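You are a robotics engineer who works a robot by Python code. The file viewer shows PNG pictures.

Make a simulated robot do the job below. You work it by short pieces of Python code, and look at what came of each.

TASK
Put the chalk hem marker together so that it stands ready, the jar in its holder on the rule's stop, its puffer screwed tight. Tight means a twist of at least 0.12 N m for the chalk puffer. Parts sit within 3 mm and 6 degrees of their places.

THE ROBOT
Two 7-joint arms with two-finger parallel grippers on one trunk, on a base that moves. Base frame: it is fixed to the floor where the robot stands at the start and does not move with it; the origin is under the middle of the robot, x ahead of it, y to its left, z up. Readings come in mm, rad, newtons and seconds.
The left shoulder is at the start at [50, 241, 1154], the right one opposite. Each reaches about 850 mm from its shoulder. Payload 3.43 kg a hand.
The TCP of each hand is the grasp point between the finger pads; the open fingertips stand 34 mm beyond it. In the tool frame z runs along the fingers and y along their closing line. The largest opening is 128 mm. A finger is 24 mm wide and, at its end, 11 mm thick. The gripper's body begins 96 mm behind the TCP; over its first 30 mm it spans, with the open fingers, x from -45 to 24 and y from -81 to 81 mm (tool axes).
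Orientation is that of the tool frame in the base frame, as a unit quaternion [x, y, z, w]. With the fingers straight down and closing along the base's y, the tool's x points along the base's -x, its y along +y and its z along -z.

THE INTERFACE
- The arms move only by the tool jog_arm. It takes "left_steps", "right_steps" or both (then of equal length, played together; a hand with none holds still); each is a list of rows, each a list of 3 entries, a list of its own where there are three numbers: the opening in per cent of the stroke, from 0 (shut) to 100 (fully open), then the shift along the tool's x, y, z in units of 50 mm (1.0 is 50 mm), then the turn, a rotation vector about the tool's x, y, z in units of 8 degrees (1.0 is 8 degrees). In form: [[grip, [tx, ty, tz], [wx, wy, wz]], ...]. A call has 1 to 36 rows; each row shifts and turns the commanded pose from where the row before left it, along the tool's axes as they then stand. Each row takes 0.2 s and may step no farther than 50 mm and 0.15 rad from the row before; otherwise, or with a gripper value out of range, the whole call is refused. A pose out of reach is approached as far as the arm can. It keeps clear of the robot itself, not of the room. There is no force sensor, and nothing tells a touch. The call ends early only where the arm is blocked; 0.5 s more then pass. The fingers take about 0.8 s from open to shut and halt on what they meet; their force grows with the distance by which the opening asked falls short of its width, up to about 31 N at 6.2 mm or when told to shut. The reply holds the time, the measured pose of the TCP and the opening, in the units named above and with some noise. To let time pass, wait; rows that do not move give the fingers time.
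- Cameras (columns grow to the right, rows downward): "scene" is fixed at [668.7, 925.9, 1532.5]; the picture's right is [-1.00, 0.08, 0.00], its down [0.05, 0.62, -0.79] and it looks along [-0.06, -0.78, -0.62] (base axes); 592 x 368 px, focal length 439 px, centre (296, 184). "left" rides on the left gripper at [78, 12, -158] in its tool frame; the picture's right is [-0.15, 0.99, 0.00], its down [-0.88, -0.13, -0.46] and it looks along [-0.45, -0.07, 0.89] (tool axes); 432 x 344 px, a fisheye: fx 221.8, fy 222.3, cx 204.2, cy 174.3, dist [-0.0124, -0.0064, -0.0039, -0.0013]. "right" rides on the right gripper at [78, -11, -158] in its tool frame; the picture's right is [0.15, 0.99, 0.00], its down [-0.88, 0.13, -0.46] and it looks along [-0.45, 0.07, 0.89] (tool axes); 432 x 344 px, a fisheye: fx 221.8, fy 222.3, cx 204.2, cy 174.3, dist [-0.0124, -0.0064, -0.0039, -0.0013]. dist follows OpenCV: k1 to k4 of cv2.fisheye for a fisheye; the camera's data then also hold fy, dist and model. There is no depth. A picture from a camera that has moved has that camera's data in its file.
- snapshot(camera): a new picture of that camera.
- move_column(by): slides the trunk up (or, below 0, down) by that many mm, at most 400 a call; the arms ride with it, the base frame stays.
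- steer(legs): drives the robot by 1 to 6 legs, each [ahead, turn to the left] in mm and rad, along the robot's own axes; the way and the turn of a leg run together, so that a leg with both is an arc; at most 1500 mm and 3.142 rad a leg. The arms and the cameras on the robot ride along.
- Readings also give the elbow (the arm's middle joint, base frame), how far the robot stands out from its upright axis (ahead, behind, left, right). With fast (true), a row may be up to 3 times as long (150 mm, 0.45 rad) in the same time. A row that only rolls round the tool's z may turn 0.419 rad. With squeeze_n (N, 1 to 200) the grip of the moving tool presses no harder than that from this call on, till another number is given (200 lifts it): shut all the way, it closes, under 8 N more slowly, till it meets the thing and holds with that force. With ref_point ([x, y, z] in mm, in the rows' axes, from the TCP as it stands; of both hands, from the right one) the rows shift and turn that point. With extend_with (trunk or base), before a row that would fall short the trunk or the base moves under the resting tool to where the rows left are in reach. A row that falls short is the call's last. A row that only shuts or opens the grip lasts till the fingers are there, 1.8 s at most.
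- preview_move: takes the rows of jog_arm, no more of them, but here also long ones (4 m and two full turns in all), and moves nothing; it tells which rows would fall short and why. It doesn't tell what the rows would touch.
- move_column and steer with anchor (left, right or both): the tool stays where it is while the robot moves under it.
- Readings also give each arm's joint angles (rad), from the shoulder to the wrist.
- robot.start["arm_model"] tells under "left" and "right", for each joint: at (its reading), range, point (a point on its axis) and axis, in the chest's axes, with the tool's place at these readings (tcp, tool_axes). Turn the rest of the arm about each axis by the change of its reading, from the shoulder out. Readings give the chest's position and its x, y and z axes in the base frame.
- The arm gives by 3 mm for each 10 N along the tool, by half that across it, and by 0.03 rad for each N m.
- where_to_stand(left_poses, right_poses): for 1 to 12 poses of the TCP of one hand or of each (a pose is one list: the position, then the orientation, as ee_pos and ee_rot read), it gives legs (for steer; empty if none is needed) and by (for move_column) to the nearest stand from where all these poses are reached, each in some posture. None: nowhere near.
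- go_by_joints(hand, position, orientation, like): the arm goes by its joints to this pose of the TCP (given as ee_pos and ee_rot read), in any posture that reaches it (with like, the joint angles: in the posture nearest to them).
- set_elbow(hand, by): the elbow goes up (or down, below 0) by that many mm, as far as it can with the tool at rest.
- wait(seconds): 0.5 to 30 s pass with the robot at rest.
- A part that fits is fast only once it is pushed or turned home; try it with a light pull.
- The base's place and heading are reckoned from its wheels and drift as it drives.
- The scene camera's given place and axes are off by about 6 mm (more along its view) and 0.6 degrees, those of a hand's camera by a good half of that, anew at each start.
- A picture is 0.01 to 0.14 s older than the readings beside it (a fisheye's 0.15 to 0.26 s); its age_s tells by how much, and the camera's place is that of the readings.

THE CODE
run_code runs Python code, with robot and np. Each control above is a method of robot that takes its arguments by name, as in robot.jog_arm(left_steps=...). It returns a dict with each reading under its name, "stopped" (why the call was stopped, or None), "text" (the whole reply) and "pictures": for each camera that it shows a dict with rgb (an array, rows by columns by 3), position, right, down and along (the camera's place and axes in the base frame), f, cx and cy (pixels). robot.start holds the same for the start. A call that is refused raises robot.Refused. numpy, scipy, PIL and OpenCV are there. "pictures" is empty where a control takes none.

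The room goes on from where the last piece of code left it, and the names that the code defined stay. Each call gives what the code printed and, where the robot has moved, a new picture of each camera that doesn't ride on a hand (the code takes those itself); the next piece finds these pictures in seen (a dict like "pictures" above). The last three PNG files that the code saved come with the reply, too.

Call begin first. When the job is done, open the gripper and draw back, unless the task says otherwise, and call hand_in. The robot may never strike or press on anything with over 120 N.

Request:
begin()

```text
The code runs in /workdir/runs/start0.
clock: 0.0
left_ee_pos: [440.8, 272.0, 1181.5]
left_ee_rot: [-0.001, 1.0, 0.0, 0.001]
left_gripper_width: 128.2
left_joint angles: [-0.55, 2.447, 0.911, 1.503, 2.283, -1.724, 0.607]
left_elbow: [188.2, 426.1, 1360.5]
right_ee_pos: [300.2, -54.0, 1191.7]
right_ee_rot: [0.001, 1.0, 0.002, 0.0]
right_gripper_width: 128.0
right_joint angles: [2.026, 0.328, -1.129, 1.78, -0.97, 1.995, -1.452]
right_elbow: [315.1, -320.5, 1293.0]
trunk travel left (down, up): [-325.0, 76.0]
robot x, y, heading: [-0.6, 2.0, 0.001]
stands out: [488.0, 280.0, 502.0, 387.0]
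chest position: [-0.1, -0.4, 1153.3]
chest axes: [[1.0, 0.0, 0.0], [0.0, 1.0, 0.0], [0.0, 0.0, 1.0]]
at 0 s; pictures: scene
```

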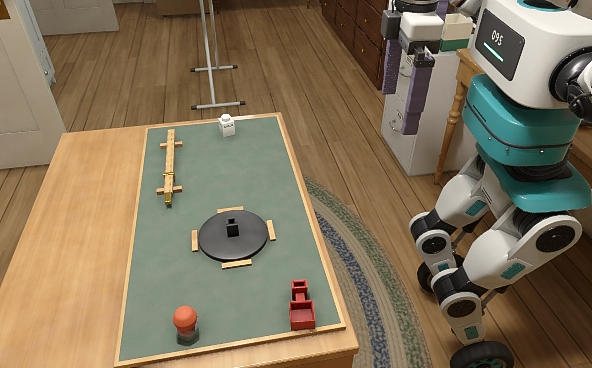

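```python
import numpy as np, cv2
from PIL import Image
print(robot.start.keys())
for k,v in robot.start.items():
    if k not in('pictures',): print(k, v)
def save(p,name,s=2,box=None):
    im=p['rgb'] if isinstance(p,dict) else p
    if box is not None:
        im=im[box[1]:box[3],box[0]:box[2]]
    im=cv2.resize(np.ascontiguousarray(im),None,fx=s,fy=s,interpolation=cv2.INTER_CUBIC)
    Image.fromarray(im).save(name)
r=robot.snapshot(camera='scene'); S=r['pictures']['scene']
print({k:v for k,v in S.items() if k!='rgb'})
save(S,'s.png',4,(100,90,380,368))
r=robot.snapshot(camera='left'); L=r['pictures']['left']; save(L,'l.png',2)
print({k:v for k,v in L.items() if k!='rgb'})
r=robot.snapshot(camera='right'); R=r['pictures']['right']; save(R,'r.png',2)
```

```text
dict_keys(['stopped', 'text', 'clock', 'left_ee_pos', 'left_ee_rot', 'left_gripper_width', 'left_joint angles', 'left_elbow', 'right_ee_pos', 'right_ee_rot', 'right_gripper_width', 'right_joint angles', 'right_elbow', 'trunk travel left (down, up)', 'robot x, y, heading', 'stands out', 'chest position', 'chest axes', 'pictures', 'arm_model'])
stopped None
text clock: 0.0
left_ee_pos: [440.8, 272.0, 1181.5]
left_ee_rot: [-0.001, 1.0, 0.0, 0.001]
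left_gripper_width: 128.2
left_joint angles: [-0.55, 2.447, 0.911, 1.503, 2.283, -1.724, 0.607]
left_elbow: [188.2, 426.1, 1360.5]
right_ee_pos: [300.2, -54.0, 1191.7]
right_ee_rot: [0.001, 1.0, 0.002, 0.0]
right_gripper_width: 128.0
right_joint angles: [2.026, 0.328, -1.129, 1.78, -0.97, 1.995, -1.452]
right_elbow: [315.1, -320.5, 1293.0]
trunk travel left (down, up): [-325.0, 76.0]
robot x, y, heading: [-0.6, 2.0, 0.001]
stands out: [488.0, 280.0, 502.0, 387.0]
chest position: [-0.1, -0.4, 1153.3]
chest axes: [[1.0, 0.0, 0.0], [0.0, 1.0, 0.0], [0.0, 0.0, 1.0]]
clock 0.0
left_ee_pos [440.8, 272.0, 1181.5]
left_ee_rot [-0.001, 1.0, 0.0, 0.001]
left_gripper_width 128.2
left_joint angles [-0.55, 2.447, 0.911, 1.503, 2.283, -1.724, 0.607]
left_elbow [188.2, 426.1, 1360.5]
right_ee_pos [300.2, -54.0, 1191.7]
right_ee_rot [0.001, 1.0, 0.002, 0.0]
right_gripper_width 128.0
right_joint angles [2.026, 0.328, -1.129, 1.78, -0.97, 1.995, -1.452]
right_elbow [315.1, -320.5, 1293.0]
trunk travel left (down, up) [-325.0, 76.0]
robot x, y, heading [-0.6, 2.0, 0.001]
stands out [488.0, 280.0, 502.0, 387.0]
chest position [-0.1, -0.4, 1153.3]
chest axes [[1.0, 0.0, 0.0], [0.0, 1.0, 0.0], [0.0, 0.0, 1.0]]
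arm_model {'left': {'at': [-0.55048, 2.44713, 0.91089, 1.50325, 2.28307, -1.72508, 0.60685], 'range': [[-1.15192, 2.96706], [-0.40143, 2.56563], [-2.56563, 2.56563], [0.03491, 2.51327], [-2.86234, 2.86234], [-2.00713, 2.00713], [-3.00197, 3.00197]], 'point': [[50.0, 176.7, 0.0], [50.0, 241.1, 0.0], [87.4, 300.7, 60.9], [190.3, 427.4, 205.2], [275.3, 387.0, 233.0], [441.0, 272.2, 264.4], [441.0, 272.2, 209.4]], 'axis': [[0.0, -1.0, 0.0], [0.8523, 0.0, -0.5231], [-0.402, -0.6399, -0.6549], [0.4682, 0.471, -0.7476], [-0.8123, 0.5625, -0.1542], [-0.5693, -0.8221, -0.0003], [-0.0007, 0.0001, 1.0]], 'slides': [False, False, False, False, False, False, False], 'tcp': [441.1, 272.2, 28.4], 'tool_axes': [[-1.0, -0.0012, -0.0007], [-0.0012, 1.0, -0.0001], [0.0007, -0.0001, -1.0]]}, 'right': {'at': [2.0272, 0.3276, -1.12836, 1.78093, -0.97058, 1.99526, -1.45246], 'range': [[-1.15192, 2.96706], [-0.40143, 2.56563], [-2.56563, 2.56563], [0.03491, 2.51327], [-2.86234, 2.86234], [-2.00713, 2.00713], [-3.00197, 3.00197]], 'point': [[50.0, -176.8, 0.0], [50.0, -241.2, 0.0], [129.0, -271.1, 38.8], [314.9, -323.8, 139.6], [321.6, -239.7, 189.7], [299.9, -55.3, 274.2], [299.9, -55.2, 219.2]], 'axis': [[0.0, -1.0, 0.0], [0.4407, 0.0, -0.8977], [0.8499, -0.3218, 0.4173], [-0.522, -0.4054, 0.7505], [-0.1065, 0.9039, 0.4142], [-0.9932, -0.1166, -0.001], [0.0007, 0.0027, -1.0]], 'slides': [False, False, False, False, False, False, False], 'tcp': [300.1, -54.7, 38.2], 'tool_axes': [[-1.0, 0.0016, -0.0007], [0.0016, 1.0, 0.0027], [0.0007, 0.0027, -1.0]]}}
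{'position': array([ 668.7,  925.9, 1532.5]), 'right': array([-0.997 ,  0.0774,  0.    ]), 'down': array([ 0.0478,  0.6161, -0.7862]), 'along': array([-0.0608, -0.7839, -0.6179]), 'f': 438.7, 'cx': 296.0, 'cy': 184.0, 'age_s': 0.027}
{'position': array([ 363.8,  283.1, 1339.6]), 'right': array([ 1.454e-01,  9.894e-01, -1.000e-04]), 'down': array([ 0.8808, -0.1294,  0.4555]), 'along': array([ 0.4507, -0.0663, -0.8902]), 'f': 221.8, 'cx': 204.2, 'cy': 174.3, 'fy': 222.3, 'dist': array([-0.0124, -0.0064, -0.0039, -0.0013]), 'model': 'fisheye', 'age_s': 0.231}
at 0 s; pictures: s.png, l.png, r.png
```

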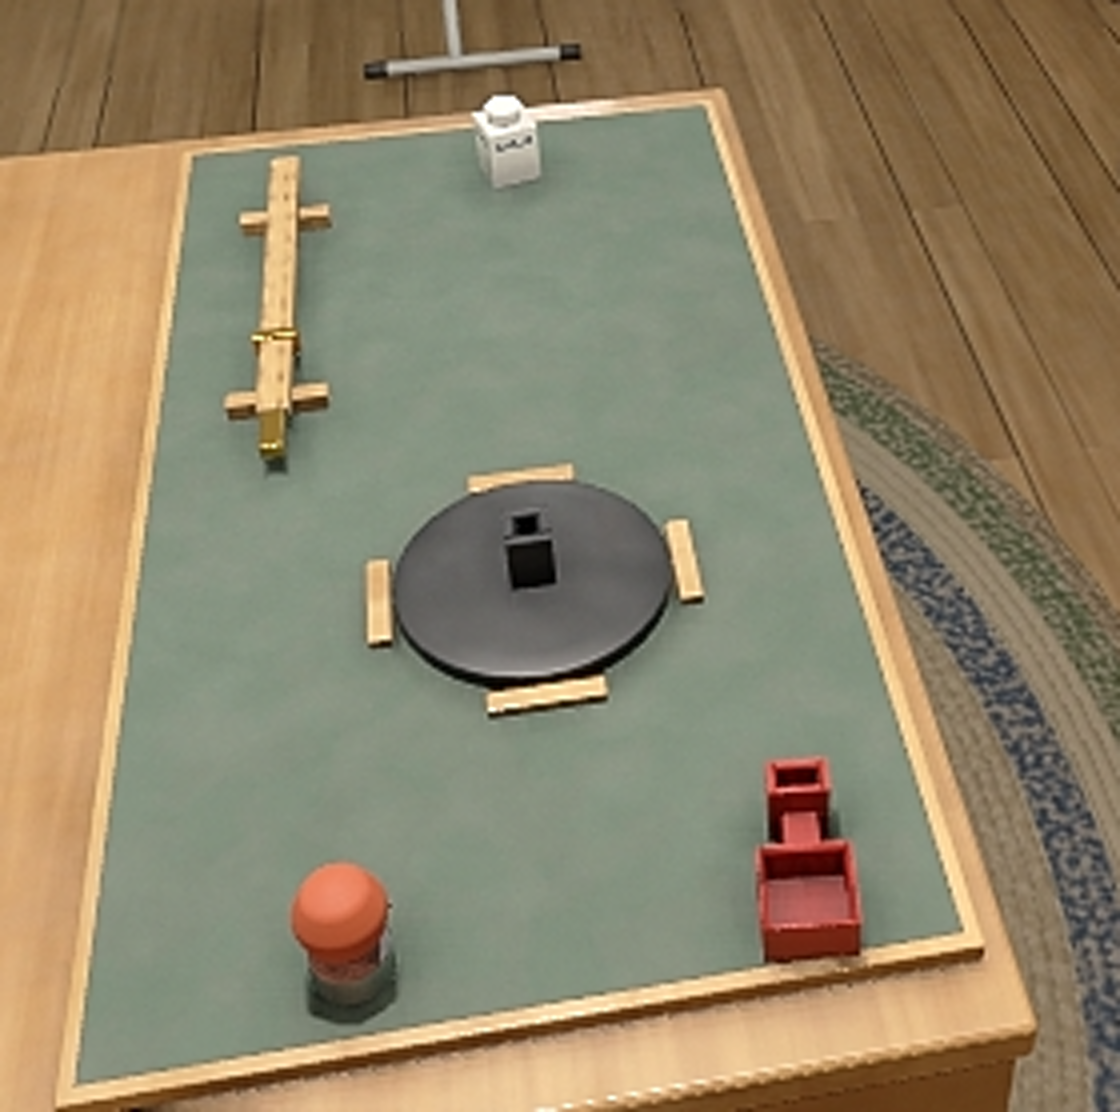

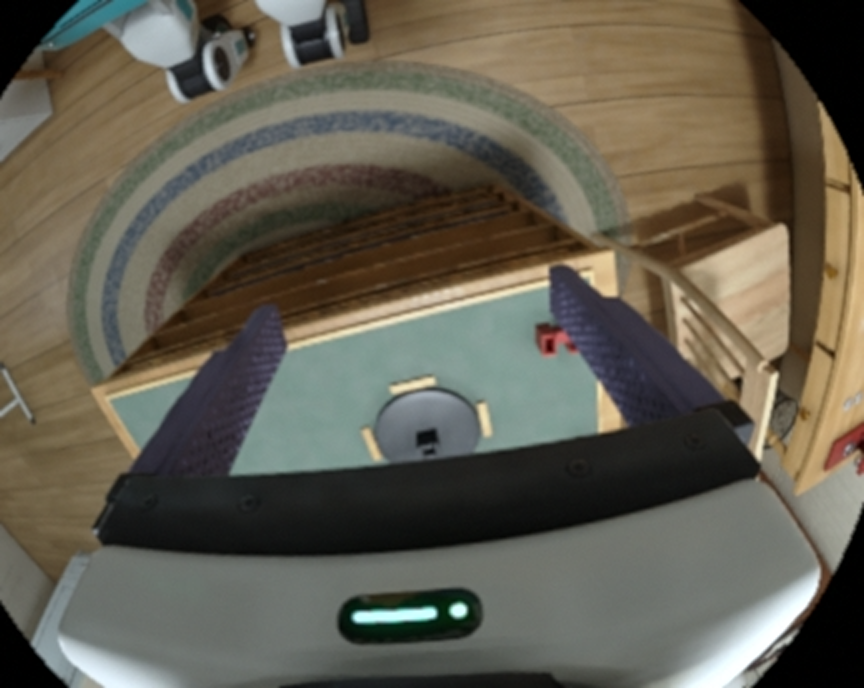

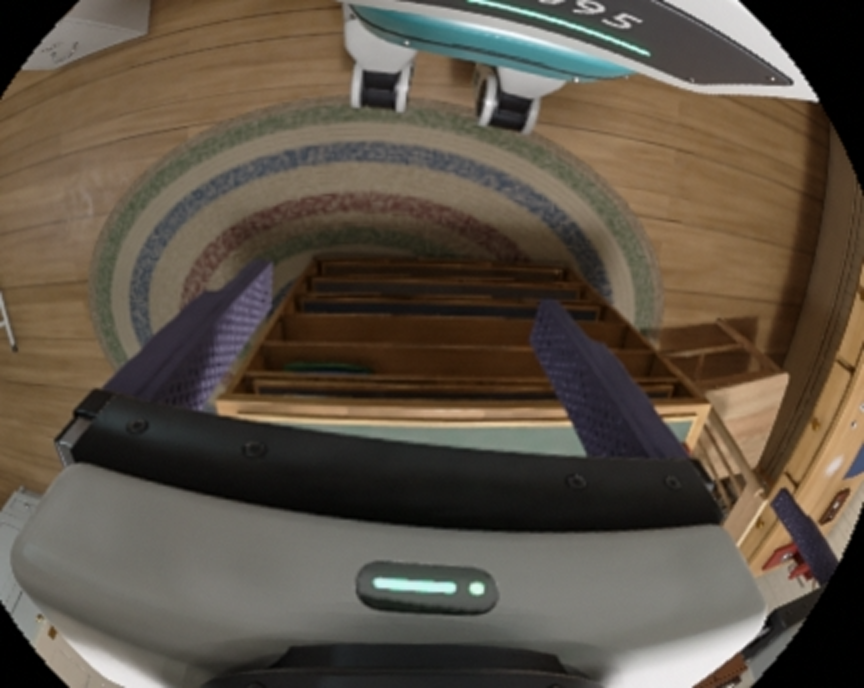

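```python
from scipy.spatial.transform import Rotation as Rot
from scipy.optimize import least_squares
def ray(p,u,v):
    if p.get('model')=='fisheye':
        x=(u-p['cx'])/p['f']; y=(v-p['cy'])/p['fy']; td=np.hypot(x,y); k=p['dist']; t=td
        for _ in range(20):
            t=t-(t*(1+k[0]*t**2+k[1]*t**4+k[2]*t**6+k[3]*t**8)-td)/(1+3*k[0]*t**2+5*k[1]*t**4+7*k[2]*t**6+9*k[3]*t**8)
        s=np.sin(t)/max(td,1e-9); d=np.array([x*s,y*s,np.cos(t)])
    else:
        d=np.array([(u-p['cx'])/p['f'],(v-p['cy'])/p['f'],1.])
    w=d[0]*np.array(p['right'])+d[1]*np.array(p['down'])+d[2]*np.array(p['along'])
    return np.array(p['position'],float),w/np.linalg.norm(w)
def proj(p,P):
    P=np.atleast_2d(np.array(P,float))-np.array(p['position'])
    x=P@p['right'];y=P@p['down'];z=P@p['along']
    if p.get('model')=='fisheye':
        r=np.hypot(x,y);t=np.arctan2(r,z);k=p['dist']
        td=t*(1+k[0]*t**2+k[1]*t**4+k[2]*t**6+k[3]*t**8);s=td/np.maximum(r,1e-9)
        return np.c_[p['cx']+p['f']*x*s,p['cy']+p['fy']*y*s]
    return np.c_[p['cx']+p['f']*x/z,p['cy']+p['f']*y/z]
def onz(p,u,v,z):
    o,d=ray(p,u,v); return o+d*(z-o[2])/d[2]
def tri(obs):
    A=np.zeros((3,3));b=np.zeros(3)
    for p,u,v in obs:
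        o,d=ray(p,u,v);M=np.eye(3)-np.outer(d,d);A+=M;b+=M@o
    X=np.linalg.solve(A,b)
    return X,[np.round(proj(p,X)[0]-[u,v],1).tolist() for p,u,v in obs]
np.set_printoptions(precision=1,suppress=True)
def sp(u,v): return (100+(u+.5)/4-.5,90+(v+.5)/4-.5)
print(tri([(S,*sp(720,90)),(L,97/2,390/2),(R,220/2,404/2)]))
print(tri([(S,*sp(968,932)),(L,590/2,272/2),(R,693/2,424/2)]))
print(tri([(S,*sp(685,560)),(L,413/2,384/2)]))
print(tri([(S,*sp(547,692)),(L,485/2,419/2)]))
print(tri([(S,*sp(797,776)),(L,548/2,346/2)]))
```

```text
(array([ 620.2, -289.3,  844. ]), [[1.9, 5.3], [-3.6, 1.7], [0.2, 2.5]])
(array([547. , 473. , 850.2]), [[2.7, 2.2], [-2.7, 2.9], [1.3, -0.2]])
(array([663.7, 241.9, 863.8]), [[3.0, 2.5], [-1.2, 3.1]])
(array([735.2, 330.2, 862.4]), [[3.4, 2.9], [-1.2, 3.1]])
(array([618.3, 410.5, 889.2]), [[2.8, 1.7], [-0.9, 2.4]])
at 0 s; pictures: none, as the robot has not moved
```

```python
for n,(u,v),z in [('rule top',(284,160),875),('rule tenon end',(272,452),875),('stop',(275,340),880),('jar base',(514,178),855),('jar top',(503,103),920),('base ctr',(533,578),870),('puffer base',(351,990),855),('puffer top',(338,895),930),('holder sleeve',(797,776),895),('holder cup',(808,880),895),('mat c1',(705,108),855),('mat c2',(962,930),855),('mat c3',(80,1080),855),('mat c4',(192,155),855),('table c',(1035,1030),850)]:
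    print(n,onz(S,*sp(u,v),z))
save(S,'s1.png',10,(150,295,220,355))
save(S,'s2.png',10,(195,100,255,150))
save(S,'s3.png',10,(145,120,205,220))
```

```text
rule top [ 944.4 -188.8  875. ]
rule tenon end [903.9 138.1 875. ]
stop [916.4  36.2 880. ]
jar base [ 781.5 -184.1  855. ]
jar top [ 782.8 -178.9  920. ]
base ctr [751.2 247.6 870. ]
puffer base [822.6 479.4 855. ]
puffer top [815.9 484.9 930. ]
holder sleeve [623.5 410.8 895. ]
holder cup [623.4 467.3 895. ]
mat c1 [ 638.2 -276.1  855. ]
mat c2 [554.4 470.2 855. ]
mat c3 [929.6 513.  855. ]
mat c4 [1022.1 -235.3  855. ]
table c [530.2 518.2 850. ]
at 0 s; pictures: s1.png, s2.png, s3.png
```

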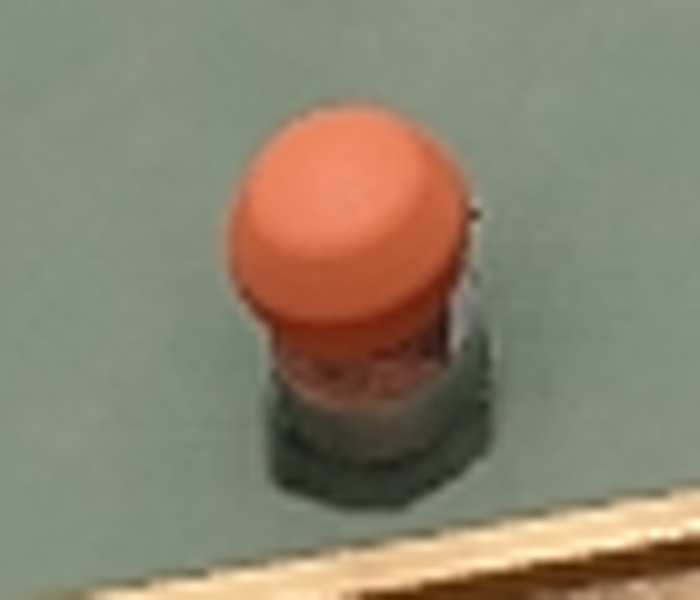

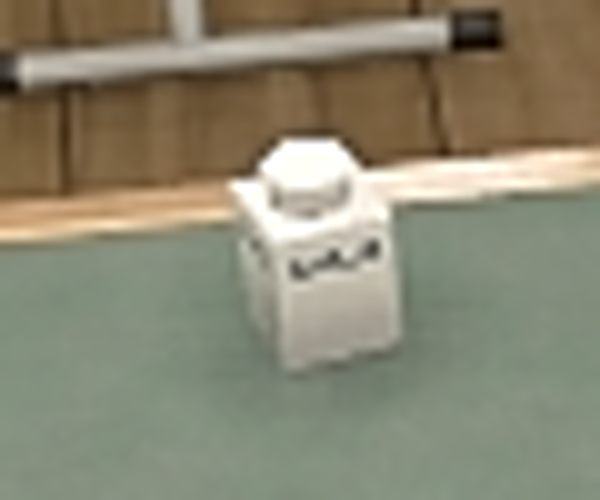

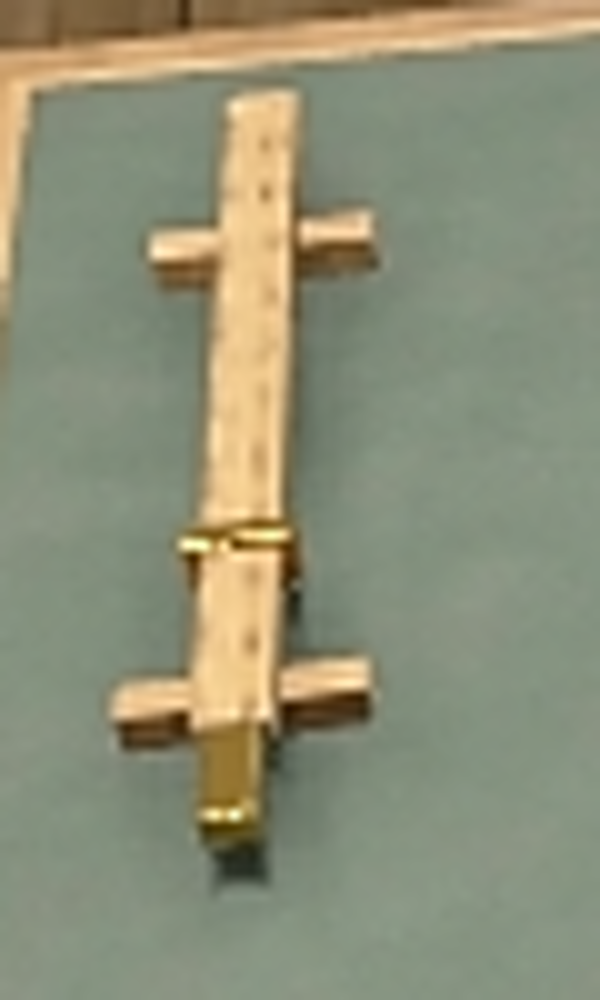

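```python
print(onz(L,197/2,92/2,50),onz(L,313/2,62/2,50),onz(R,380/2,106/2,50),onz(R,505/2,128/2,50))
print(tri([(L,195/2,95/2),(R,380/2,108/2)]))
print(tri([(L,313/2,65/2),(R,505/2,128/2)]))
save(S,'s1.png',4,(380,120,592,368))
DOWN=Rot.from_quat([0,1,0,0])
def Rz(a): return Rot.from_euler('z',a,degrees=True)
def Ry(a): return Rot.from_euler('y',a,degrees=True)
def Rx(a): return Rot.from_euler('x',a,degrees=True)
q=(Rz(6.4)*DOWN).as_quat().tolist()
print(robot.where_to_stand(left_poses=[[822,480,900]+q,[623,440,880]+q,[751,247,1100]+q],right_poses=[[930,-60,875]+q,[781,-184,880]+q,[751,247,1100]+q])['text'])
```

```text
[  71.3 -314.8   50. ] [84.5 53.  50. ] [ 138.1 -156.7   50. ] [141.1 204.2  50. ]
(array([ 169.9, -127.6,  465.6]), [[0.0, -0.1], [-0.1, 0.1]])
(array([169.8, 122.2, 434.8]), [[0.2, -1.1], [-0.6, 0.9]])
legs: None
by: None
at 0 s; pictures: scene, s1.png
```

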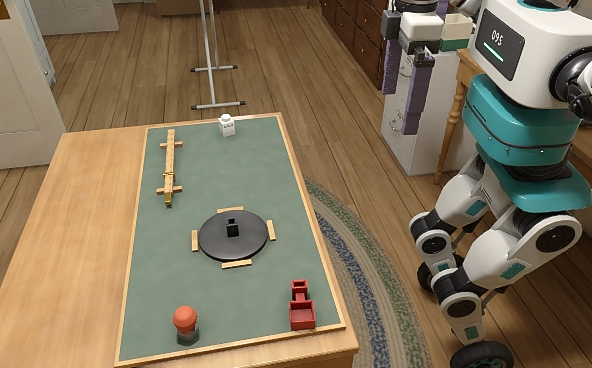

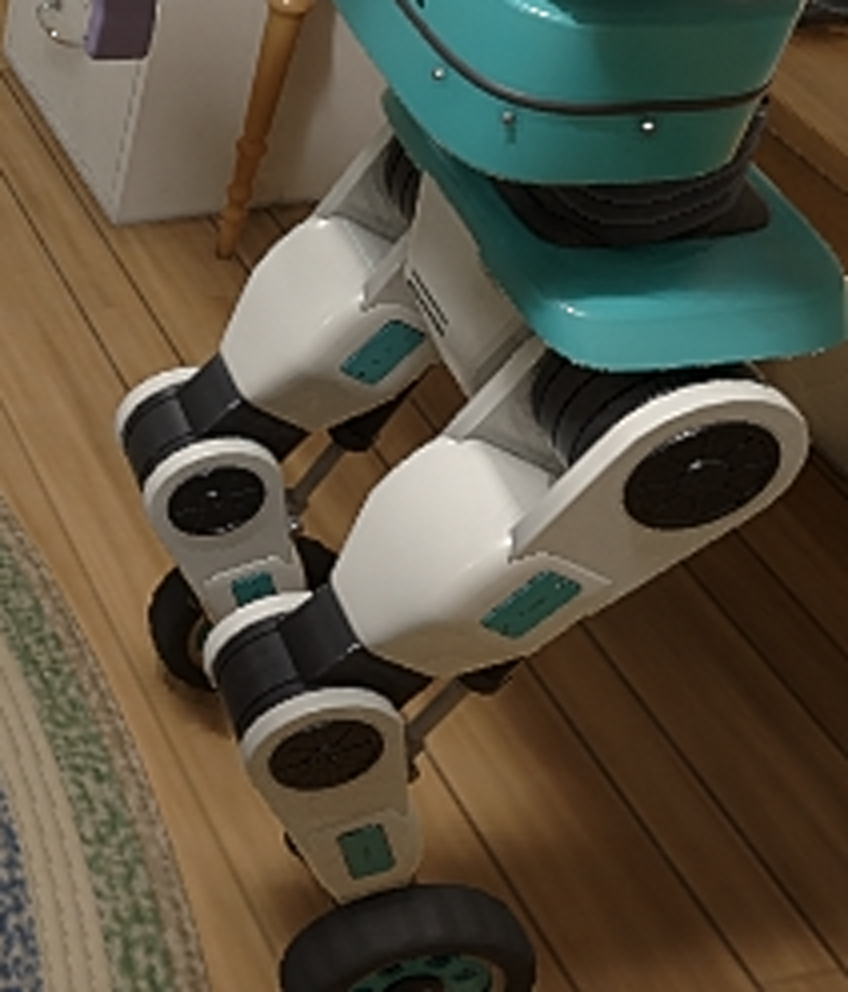

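```python
r=robot.steer(legs=[[0,np.radians(18.1)],[290,0],[0,np.radians(-11.7)]])
print(r['text'])
def snap(c):
    return robot.snapshot(camera=c)['pictures'][c]
L1=snap('left');R1=snap('right');save(L1,'l.png',2.5);save(R1,'r.png',2.5)
```

```text
clock: 3.9
left_ee_pos: [687.3, 410.3, 1183.1]
left_ee_rot: [-0.055, 0.998, 0.0, 0.0]
left_gripper_width: 128.2
left_joint angles: [-0.55, 2.449, 0.911, 1.503, 2.285, -1.724, 0.607]
left_elbow: [419.1, 536.6, 1359.9]
right_ee_pos: [582.8, 68.3, 1192.0]
right_ee_rot: [-0.055, 0.999, 0.002, 0.001]
right_gripper_width: 128.0
right_joint angles: [2.026, 0.328, -1.127, 1.782, -0.97, 1.995, -1.452]
right_elbow: [627.6, -199.1, 1291.5]
trunk travel left (down, up): [-325.0, 76.0]
robot x, y, heading: [281.0, 89.1, 0.106]
stands out: [488.0, 280.0, 502.0, 387.0]
chest position: [278.7, 91.0, 1153.2]
chest axes: [[0.9939, 0.1104, 0.0003], [-0.1104, 0.9939, -0.0004], [-0.0004, 0.0004, 1.0]]
at 4 s; pictures: scene, l.png, r.png
```

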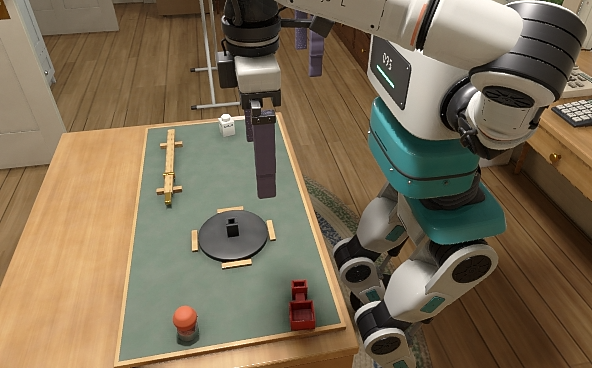

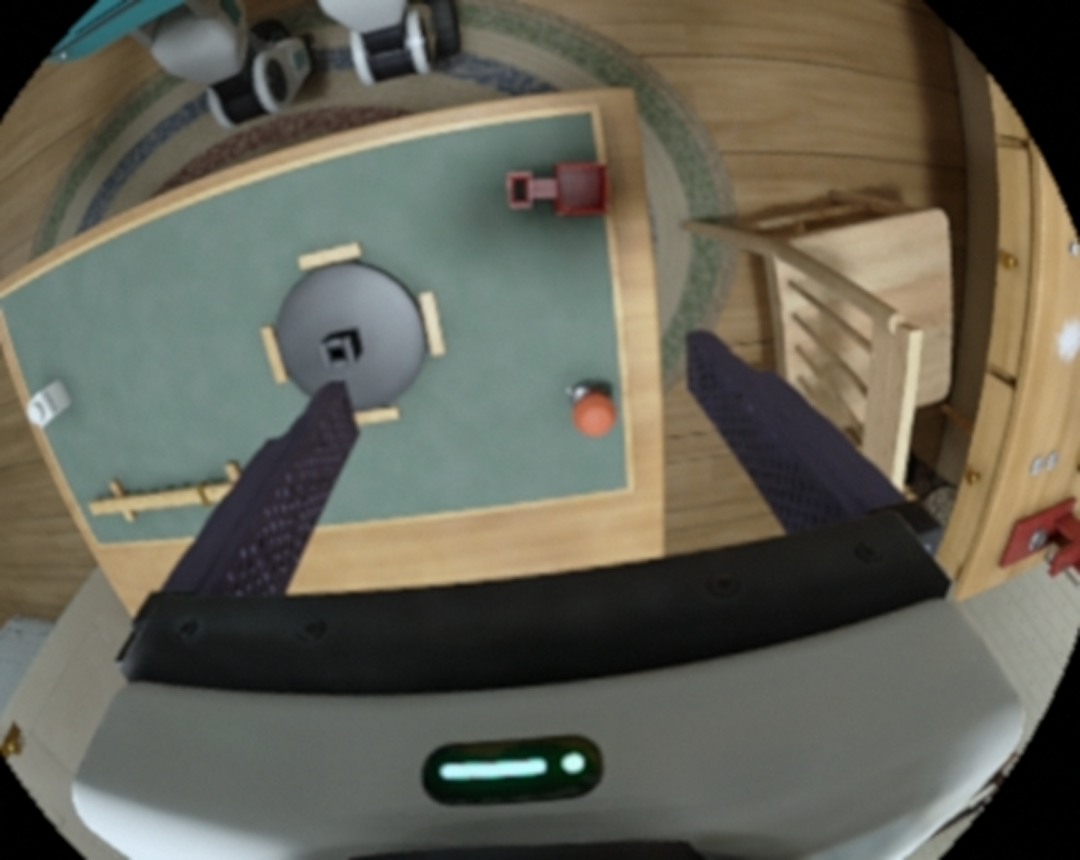

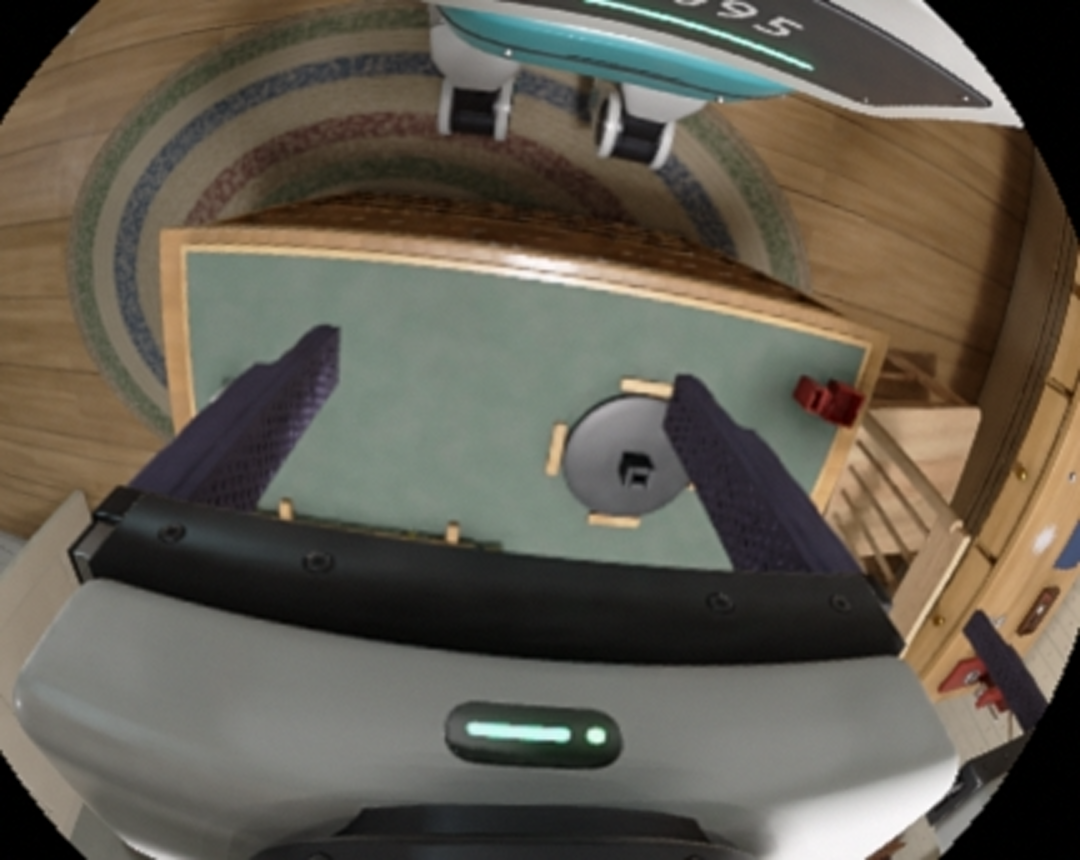

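```python
ST={'r':r}; GR={'left':100,'right':100}
def upd(r):
    if 'left_ee_pos' in r: ST['r']=r
    return r
def pose(h):
    r=ST['r']; return np.array(r[h+'_ee_pos'],float),Rot.from_quat(r[h+'_ee_rot'])
def rows_between(p0,R0,p1,R1,g,step=40,ang=0.13):
    rv=(R0.inv()*R1).as_rotvec()
    n=int(max(1,np.ceil(np.linalg.norm(p1-p0)/step),np.ceil(np.linalg.norm(rv)/ang)))
    rows=[];Rc=R0
    for i in range(n):
        d=Rc.inv().apply((p1-p0)/n)
        rows.append([float(g),(d/50).tolist(),(np.degrees(rv/n)/8).tolist()])
        Rc=Rc*Rot.from_rotvec(rv/n)
    return rows
def show(h):
    p,Q=pose(h); r=ST['r']
    print(h,'pos',p,'T',toT(p),'z',np.round(TF.inv().apply(Q.apply([0,0,1])),3).tolist(),'y',np.round(TF.inv().apply(Q.apply([0,1,0])),3).tolist(),'w',r[h+'_gripper_width'],'q',np.round(r[h+'_joint angles'],2).tolist(),'stopped',r['stopped'])
def run(h,rows,**kw):
    for i in range(0,len(rows),36):
        r=upd(robot.jog_arm(**{h+'_steps':rows[i:i+36]},**kw))
        if r['stopped']: print('STOPPED',r['stopped']); break
    return r
def move(h,p,Q=None,g=None,step=40,ang=0.13,quiet=False,**kw):
    p0,R0=pose(h)
    if Q is None: Q=R0
    if g is not None: GR[h]=g
    r=run(h,rows_between(p0,R0,np.array(p,float),Q,GR[h],step,ang),**kw)
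    if not quiet:
        p2,R2=pose(h); print('  err',p2-np.array(p),'ang',round(np.degrees((R2*Q.inv()).magnitude()),2)); show(h)
    return r
def prev(h,wps,start=None):
    p0,R0=pose(h) if start is None else start
    rows=[]
    for p,Q in wps:
        p=np.array(p,float)
        rows.append([GR[h],(R0.inv().apply(p-p0)/50).tolist(),(np.degrees((R0.inv()*Q).as_rotvec())/8).tolist()]);p0,R0=p,Q
    return robot.preview_move(**{h+'_steps':rows})['text']
TF=Rz(6.4)
def T(x,y,z): return TF.apply([x,y,z])
def toT(p): return TF.inv().apply(p)
PICS={}
def shot(c,name,n=3):
    ps=[]
    for i in range(n):
        rr=robot.snapshot(camera=c); ps.append(rr['pictures'][c])
    p=dict(ps[-1]); p['rgb']=np.clip(np.mean([a['rgb'].astype(float) for a in ps],0)+.5,0,255).astype(np.uint8)
    for k in('position','right','down','along'): p[k]=np.mean([a[k] for a in ps],0)
    if c!='scene': p['tcp']=pose(c)
    p['cam']=c
    PICS[name]=p; return p
print(robot.snapshot(camera='left').keys())
print(prev('left',[(T(690,360,990),TF*DOWN)]))
move('left',T(690,360,990),TF*DOWN)
upd(robot.wait(seconds=0.5))
p=shot('left','h1');save(p,'l.png',2.5)
print(ST['r']['text'])
```

```text
dict_keys(['stopped', 'text', 'taken', 'pictures'])
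every row is in reach
  err [ 1.8 -4.1 -0.9] ang 0.09
left pos [647.4 430.6 989.1] T [691.4 355.8 989.1] z [0.0, 0.0, -1.0] y [0.002, 1.0, 0.0] w 128.2 q [-0.67, 2.18, 0.7, 1.99, 1.97, -1.33, 0.76] stopped None
clock: 5.8
left_ee_pos: [647.4, 430.6, 989.4]
left_ee_rot: [-0.055, 0.998, 0.0, 0.001]
left_gripper_width: 128.2
left_joint angles: [-0.674, 2.178, 0.698, 1.99, 1.974, -1.328, 0.763]
left_elbow: [402.4, 594.0, 1291.3]
right_ee_pos: [583.8, 67.6, 1192.4]
right_ee_rot: [-0.054, 0.999, 0.002, 0.0]
right_gripper_width: 128.0
right_joint angles: [2.028, 0.328, -1.127, 1.778, -0.969, 1.998, -1.454]
right_elbow: [627.0, -195.8, 1292.8]
trunk travel left (down, up): [-325.0, 76.0]
robot x, y, heading: [281.1, 89.0, 0.106]
stands out: [452.0, 280.0, 563.0, 387.0]
chest position: [280.1, 89.3, 1152.0]
chest axes: [[0.9939, 0.1101, 0.0], [-0.1101, 0.9939, 0.0], [0.0, 0.0, 1.0]]
at 6 s; pictures: scene, l.png
```

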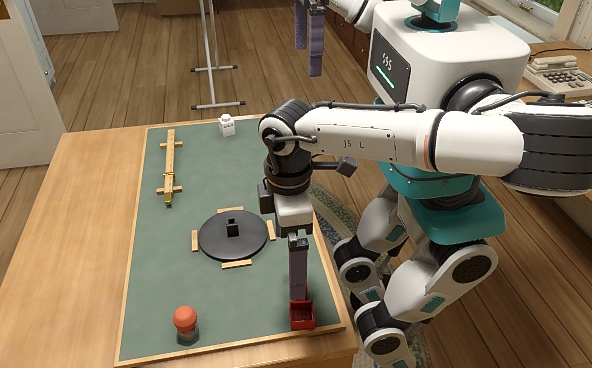

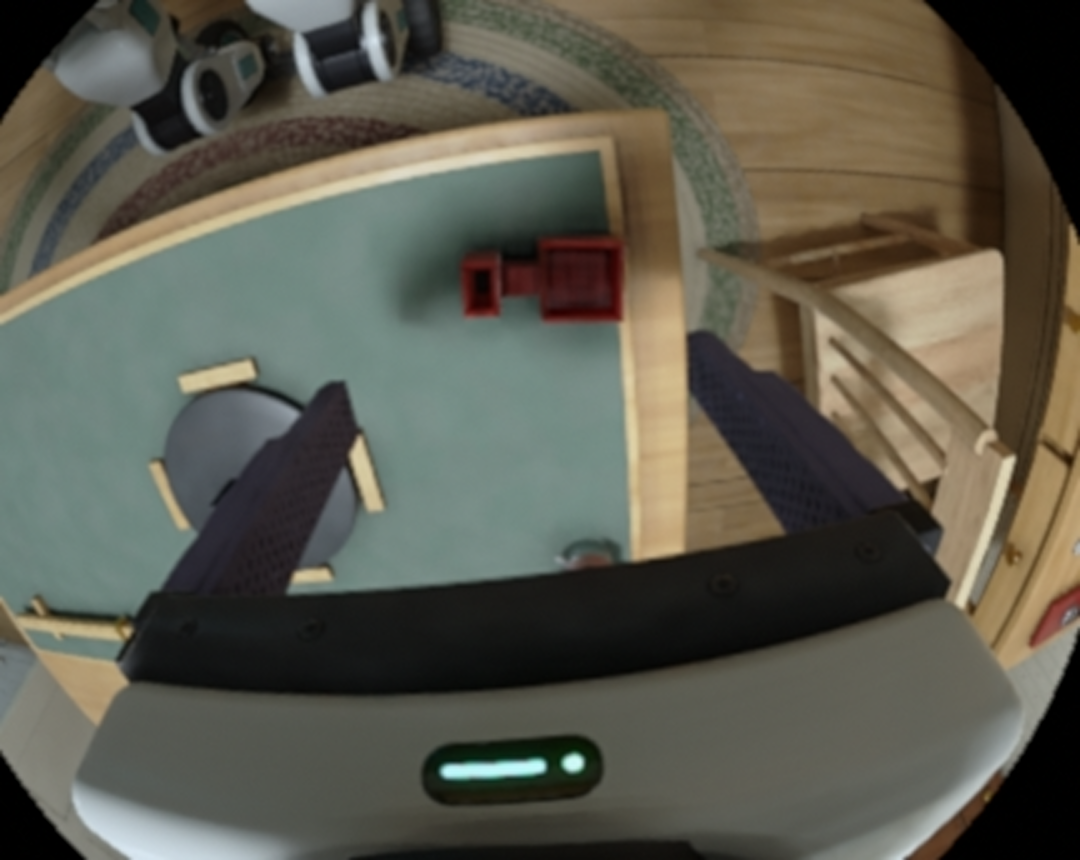

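```python
def crop(p,P,name,half=40,s=10):
    u,v=np.round(proj(p,P)[0]).astype(int)
    H,W=p['rgb'].shape[:2]
    x0=int(np.clip(u-half,0,W-2*half));y0=int(np.clip(v-half,0,H-2*half))
    im=cv2.resize(np.ascontiguousarray(p['rgb'][y0:y0+2*half,x0:x0+2*half]),None,fx=s,fy=s,interpolation=cv2.INTER_CUBIC)
    if name: Image.fromarray(im).save(name); print(name,'origin',x0,y0,'scale',s)
    return im,x0,y0
def look(h,p,Q,name,**kw):
    move(h,p,Q,**kw); upd(robot.wait(seconds=0.6)); return shot(h,name)
print(prev('left',[(T(690,360,1010),TF*DOWN),(T(850,384,1010),TF*DOWN),(T(850,384,990),TF*Ry(-20)*DOWN)]))
move('left',T(700,360,1010),TF*DOWN)
p=look('left',T(860,384,1000),TF*Ry(-15)*DOWN,'p1')
save(p,'l.png',2.5); crop(p,T(871,384,890),'c1.png',45,10)
```

```text
every row is in reach
  err [0.1 0.3 0.9] ang 0.15
left pos [ 655.6  436.1 1010.9] T [ 700.1  360.3 1010.9] z [0.002, -0.0, -1.0] y [0.002, 1.0, -0.0] w 128.2 q [-0.65, 2.19, 0.72, 1.94, 2.01, -1.38, 0.72] stopped None
  err [-2.1  1.9 -1. ] ang 0.34
left pos [809.7 479.4 999. ] T [858.1 386.2 999. ] z [0.255, 0.004, -0.967] y [-0.002, 1.0, 0.003] w 128.2 q [-0.89, 2.37, 0.76, 1.5, 1.94, -1.11, 0.52] stopped None
c1.png origin 155 77 scale 10
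at 9 s; pictures: scene, l.png, c1.png
```

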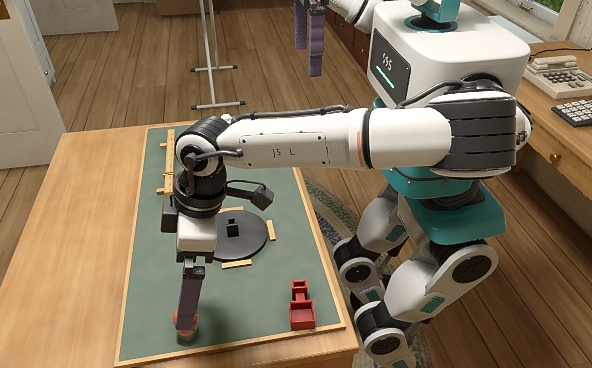

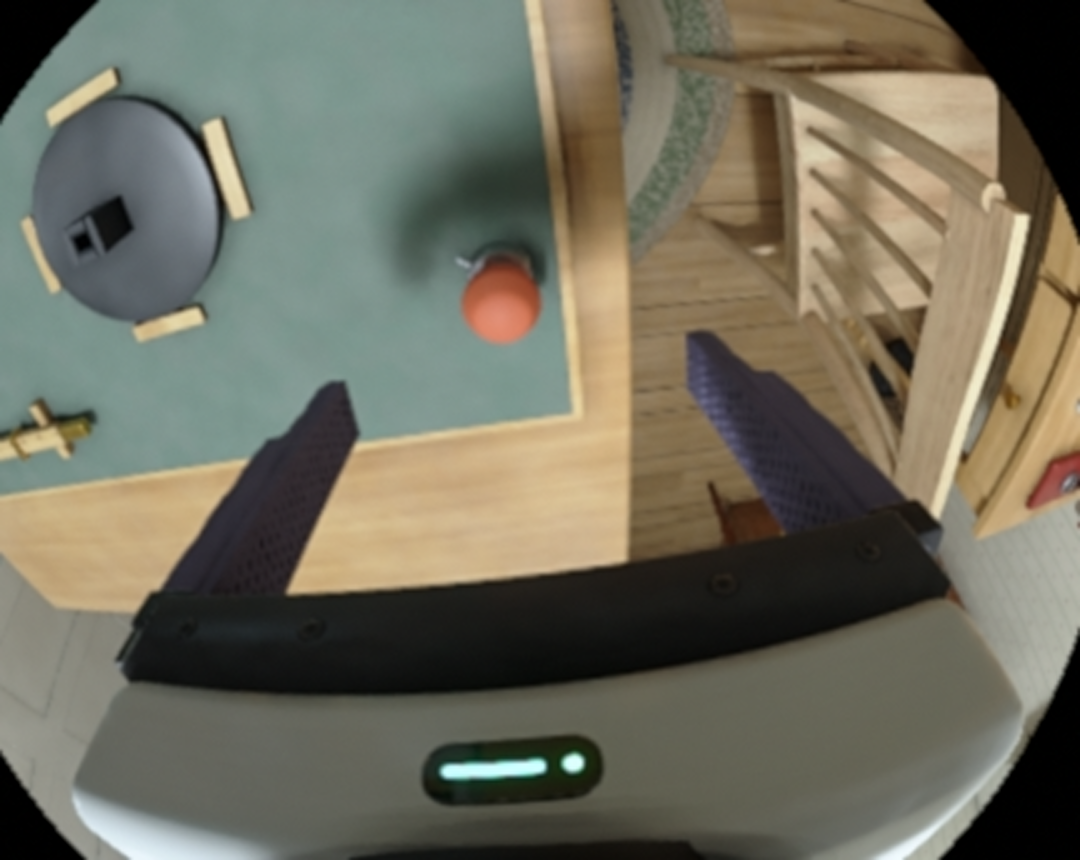

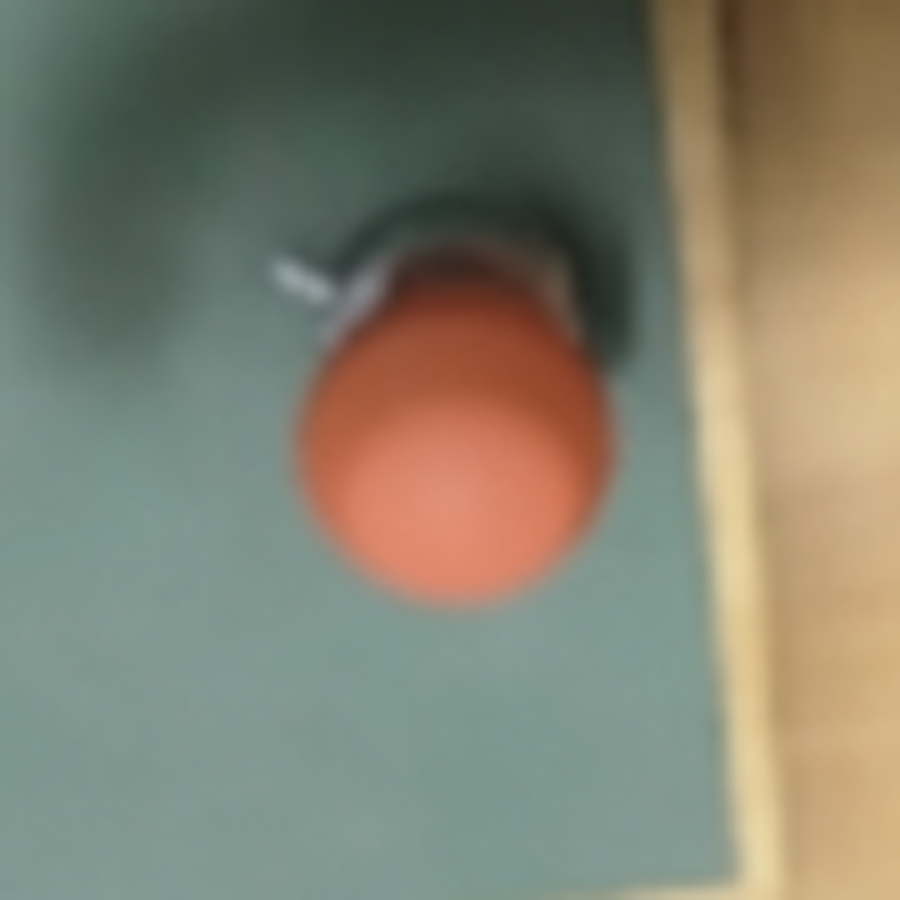

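```python
print(prev('left',[(T(860,384,990),TF*Ry(-50)*DOWN),(T(880,384,945),TF*Ry(-50)*DOWN)]))
move('left',T(860,384,990),TF*Ry(-50)*DOWN)
p=look('left',T(880,384,945),TF*Ry(-50)*DOWN,'p2')
save(p,'l.png',2.5); crop(p,T(871,384,890),'c1.png',55,8)
```

```text
every row is in reach
  err [0.3 0.1 0.2] ang 0.49
left pos [812.1 477.6 990.2] T [860.3 384.1 990.2] z [0.763, 0.006, -0.646] y [-0.007, 1.0, -0.0] w 128.2 q [-0.82, 2.07, 0.62, 2.05, 0.83, -0.74, 1.36] stopped None
  err [-0.6  1.1  0.1] ang 0.36
left pos [831.1 480.8 945.1] T [879.5 385.2 945.1] z [0.769, -0.004, -0.639] y [0.004, 1.0, -0.002] w 128.2 q [-0.98, 2.14, 0.62, 1.95, 0.65, -0.65, 1.52] stopped None
c1.png origin 140 52 scale 8
at 12 s; pictures: scene, l.png, c1.png
```

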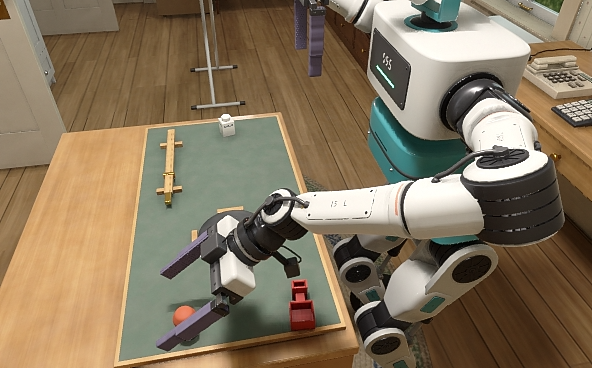

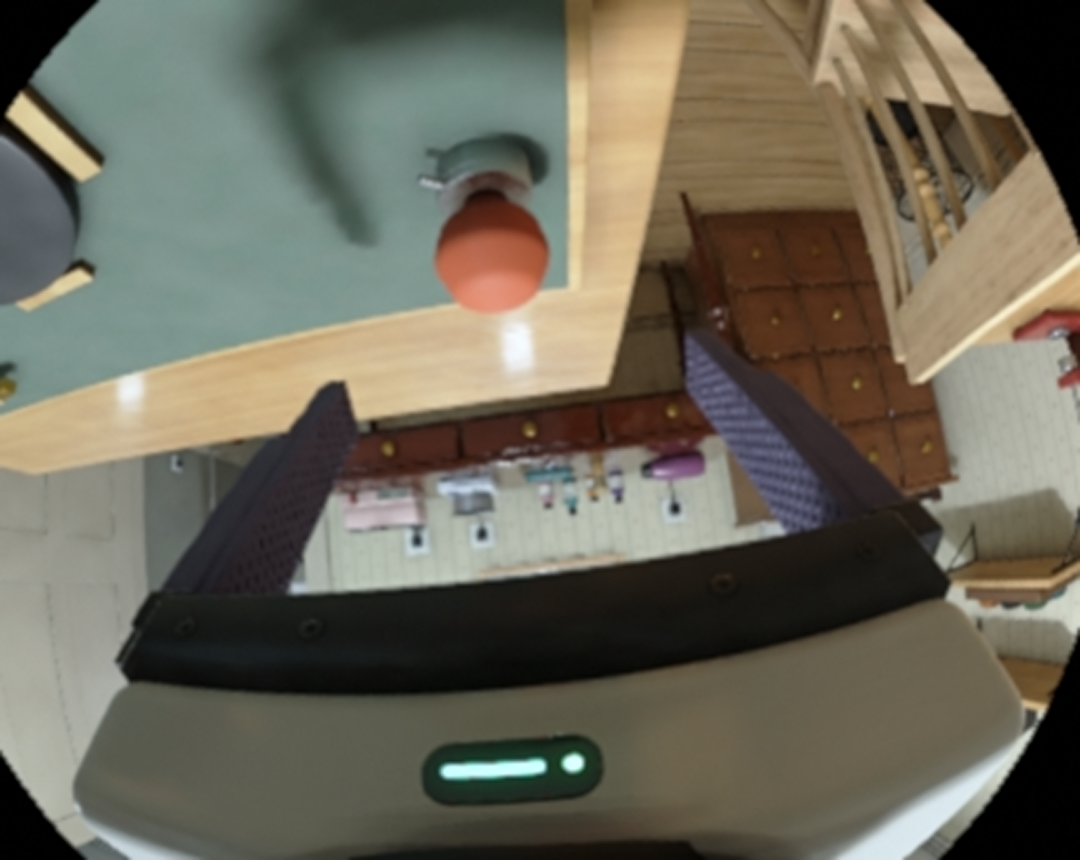

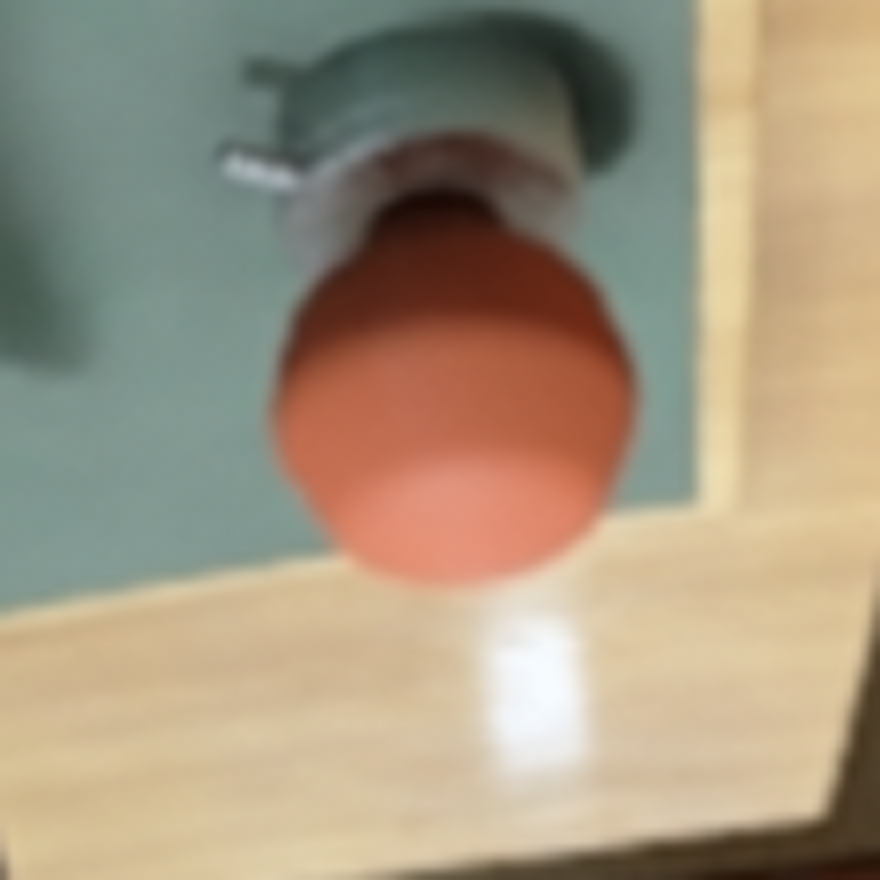

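```python
move('left',T(860,384,1010),TF*Ry(-50)*DOWN,quiet=True)
print(prev('left',[(T(800,170,1010),TF*Ry(-40)*DOWN),(T(790,170,945),TF*Ry(-40)*DOWN)]))
move('left',T(800,170,1010),TF*Ry(-40)*DOWN)
p=look('left',T(790,170,945),TF*Ry(-40)*DOWN,'b1')
save(p,'l.png',2.5); crop(p,T(774,162,890),'c1.png',45,10)
p=look('left',T(825,170,950),TF*DOWN,'b2')
crop(p,T(774,162,890),'c2.png',45,10)
```

```text
left hand would fall short: row 2 (row 2: joint 1, 2 at its end (1 is at the shoulder); short by 33.0 mm and 0.0 rad; another posture of the arm reaches the last pose; with extend_with the robot looks for a place from which the rows are in reach)
  err [-0.8 -1.1  0. ] ang 0.38
left pos [ 775.3  257.  1010. ] T [ 799.1  169.  1010. ] z [0.642, 0.007, -0.766] y [-0.005, 1.0, 0.004] w 128.2 q [-1.12, 2.57, 1.21, 2.1, 1.13, -1.27, 1.63] stopped None
  err [ 7.2  0.1 42.3] ang 0.65
left pos [773.3 257.1 987.3] T [797.1 169.3 987.3] z [0.641, -0.011, -0.767] y [0.008, 1.0, -0.008] w 128.2 q [-1.15, 2.56, 1.17, 2.12, 1.06, -1.24, 1.68] stopped None
c1.png origin 138 27 scale 10
  err [-24.8  -2.2  31.3] ang 33.51
left pos [776.1 258.7 981.3] T [800.1 170.6 981.3] z [0.552, -0.011, -0.834] y [0.006, 1.0, -0.009] w 128.2 q [-1.15, 2.56, 1.18, 2.03, 1.22, -1.2, 1.55] stopped None
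c2.png origin 139 34 scale 10
at 17 s; pictures: scene, l.png, c1.png, c2.png
```

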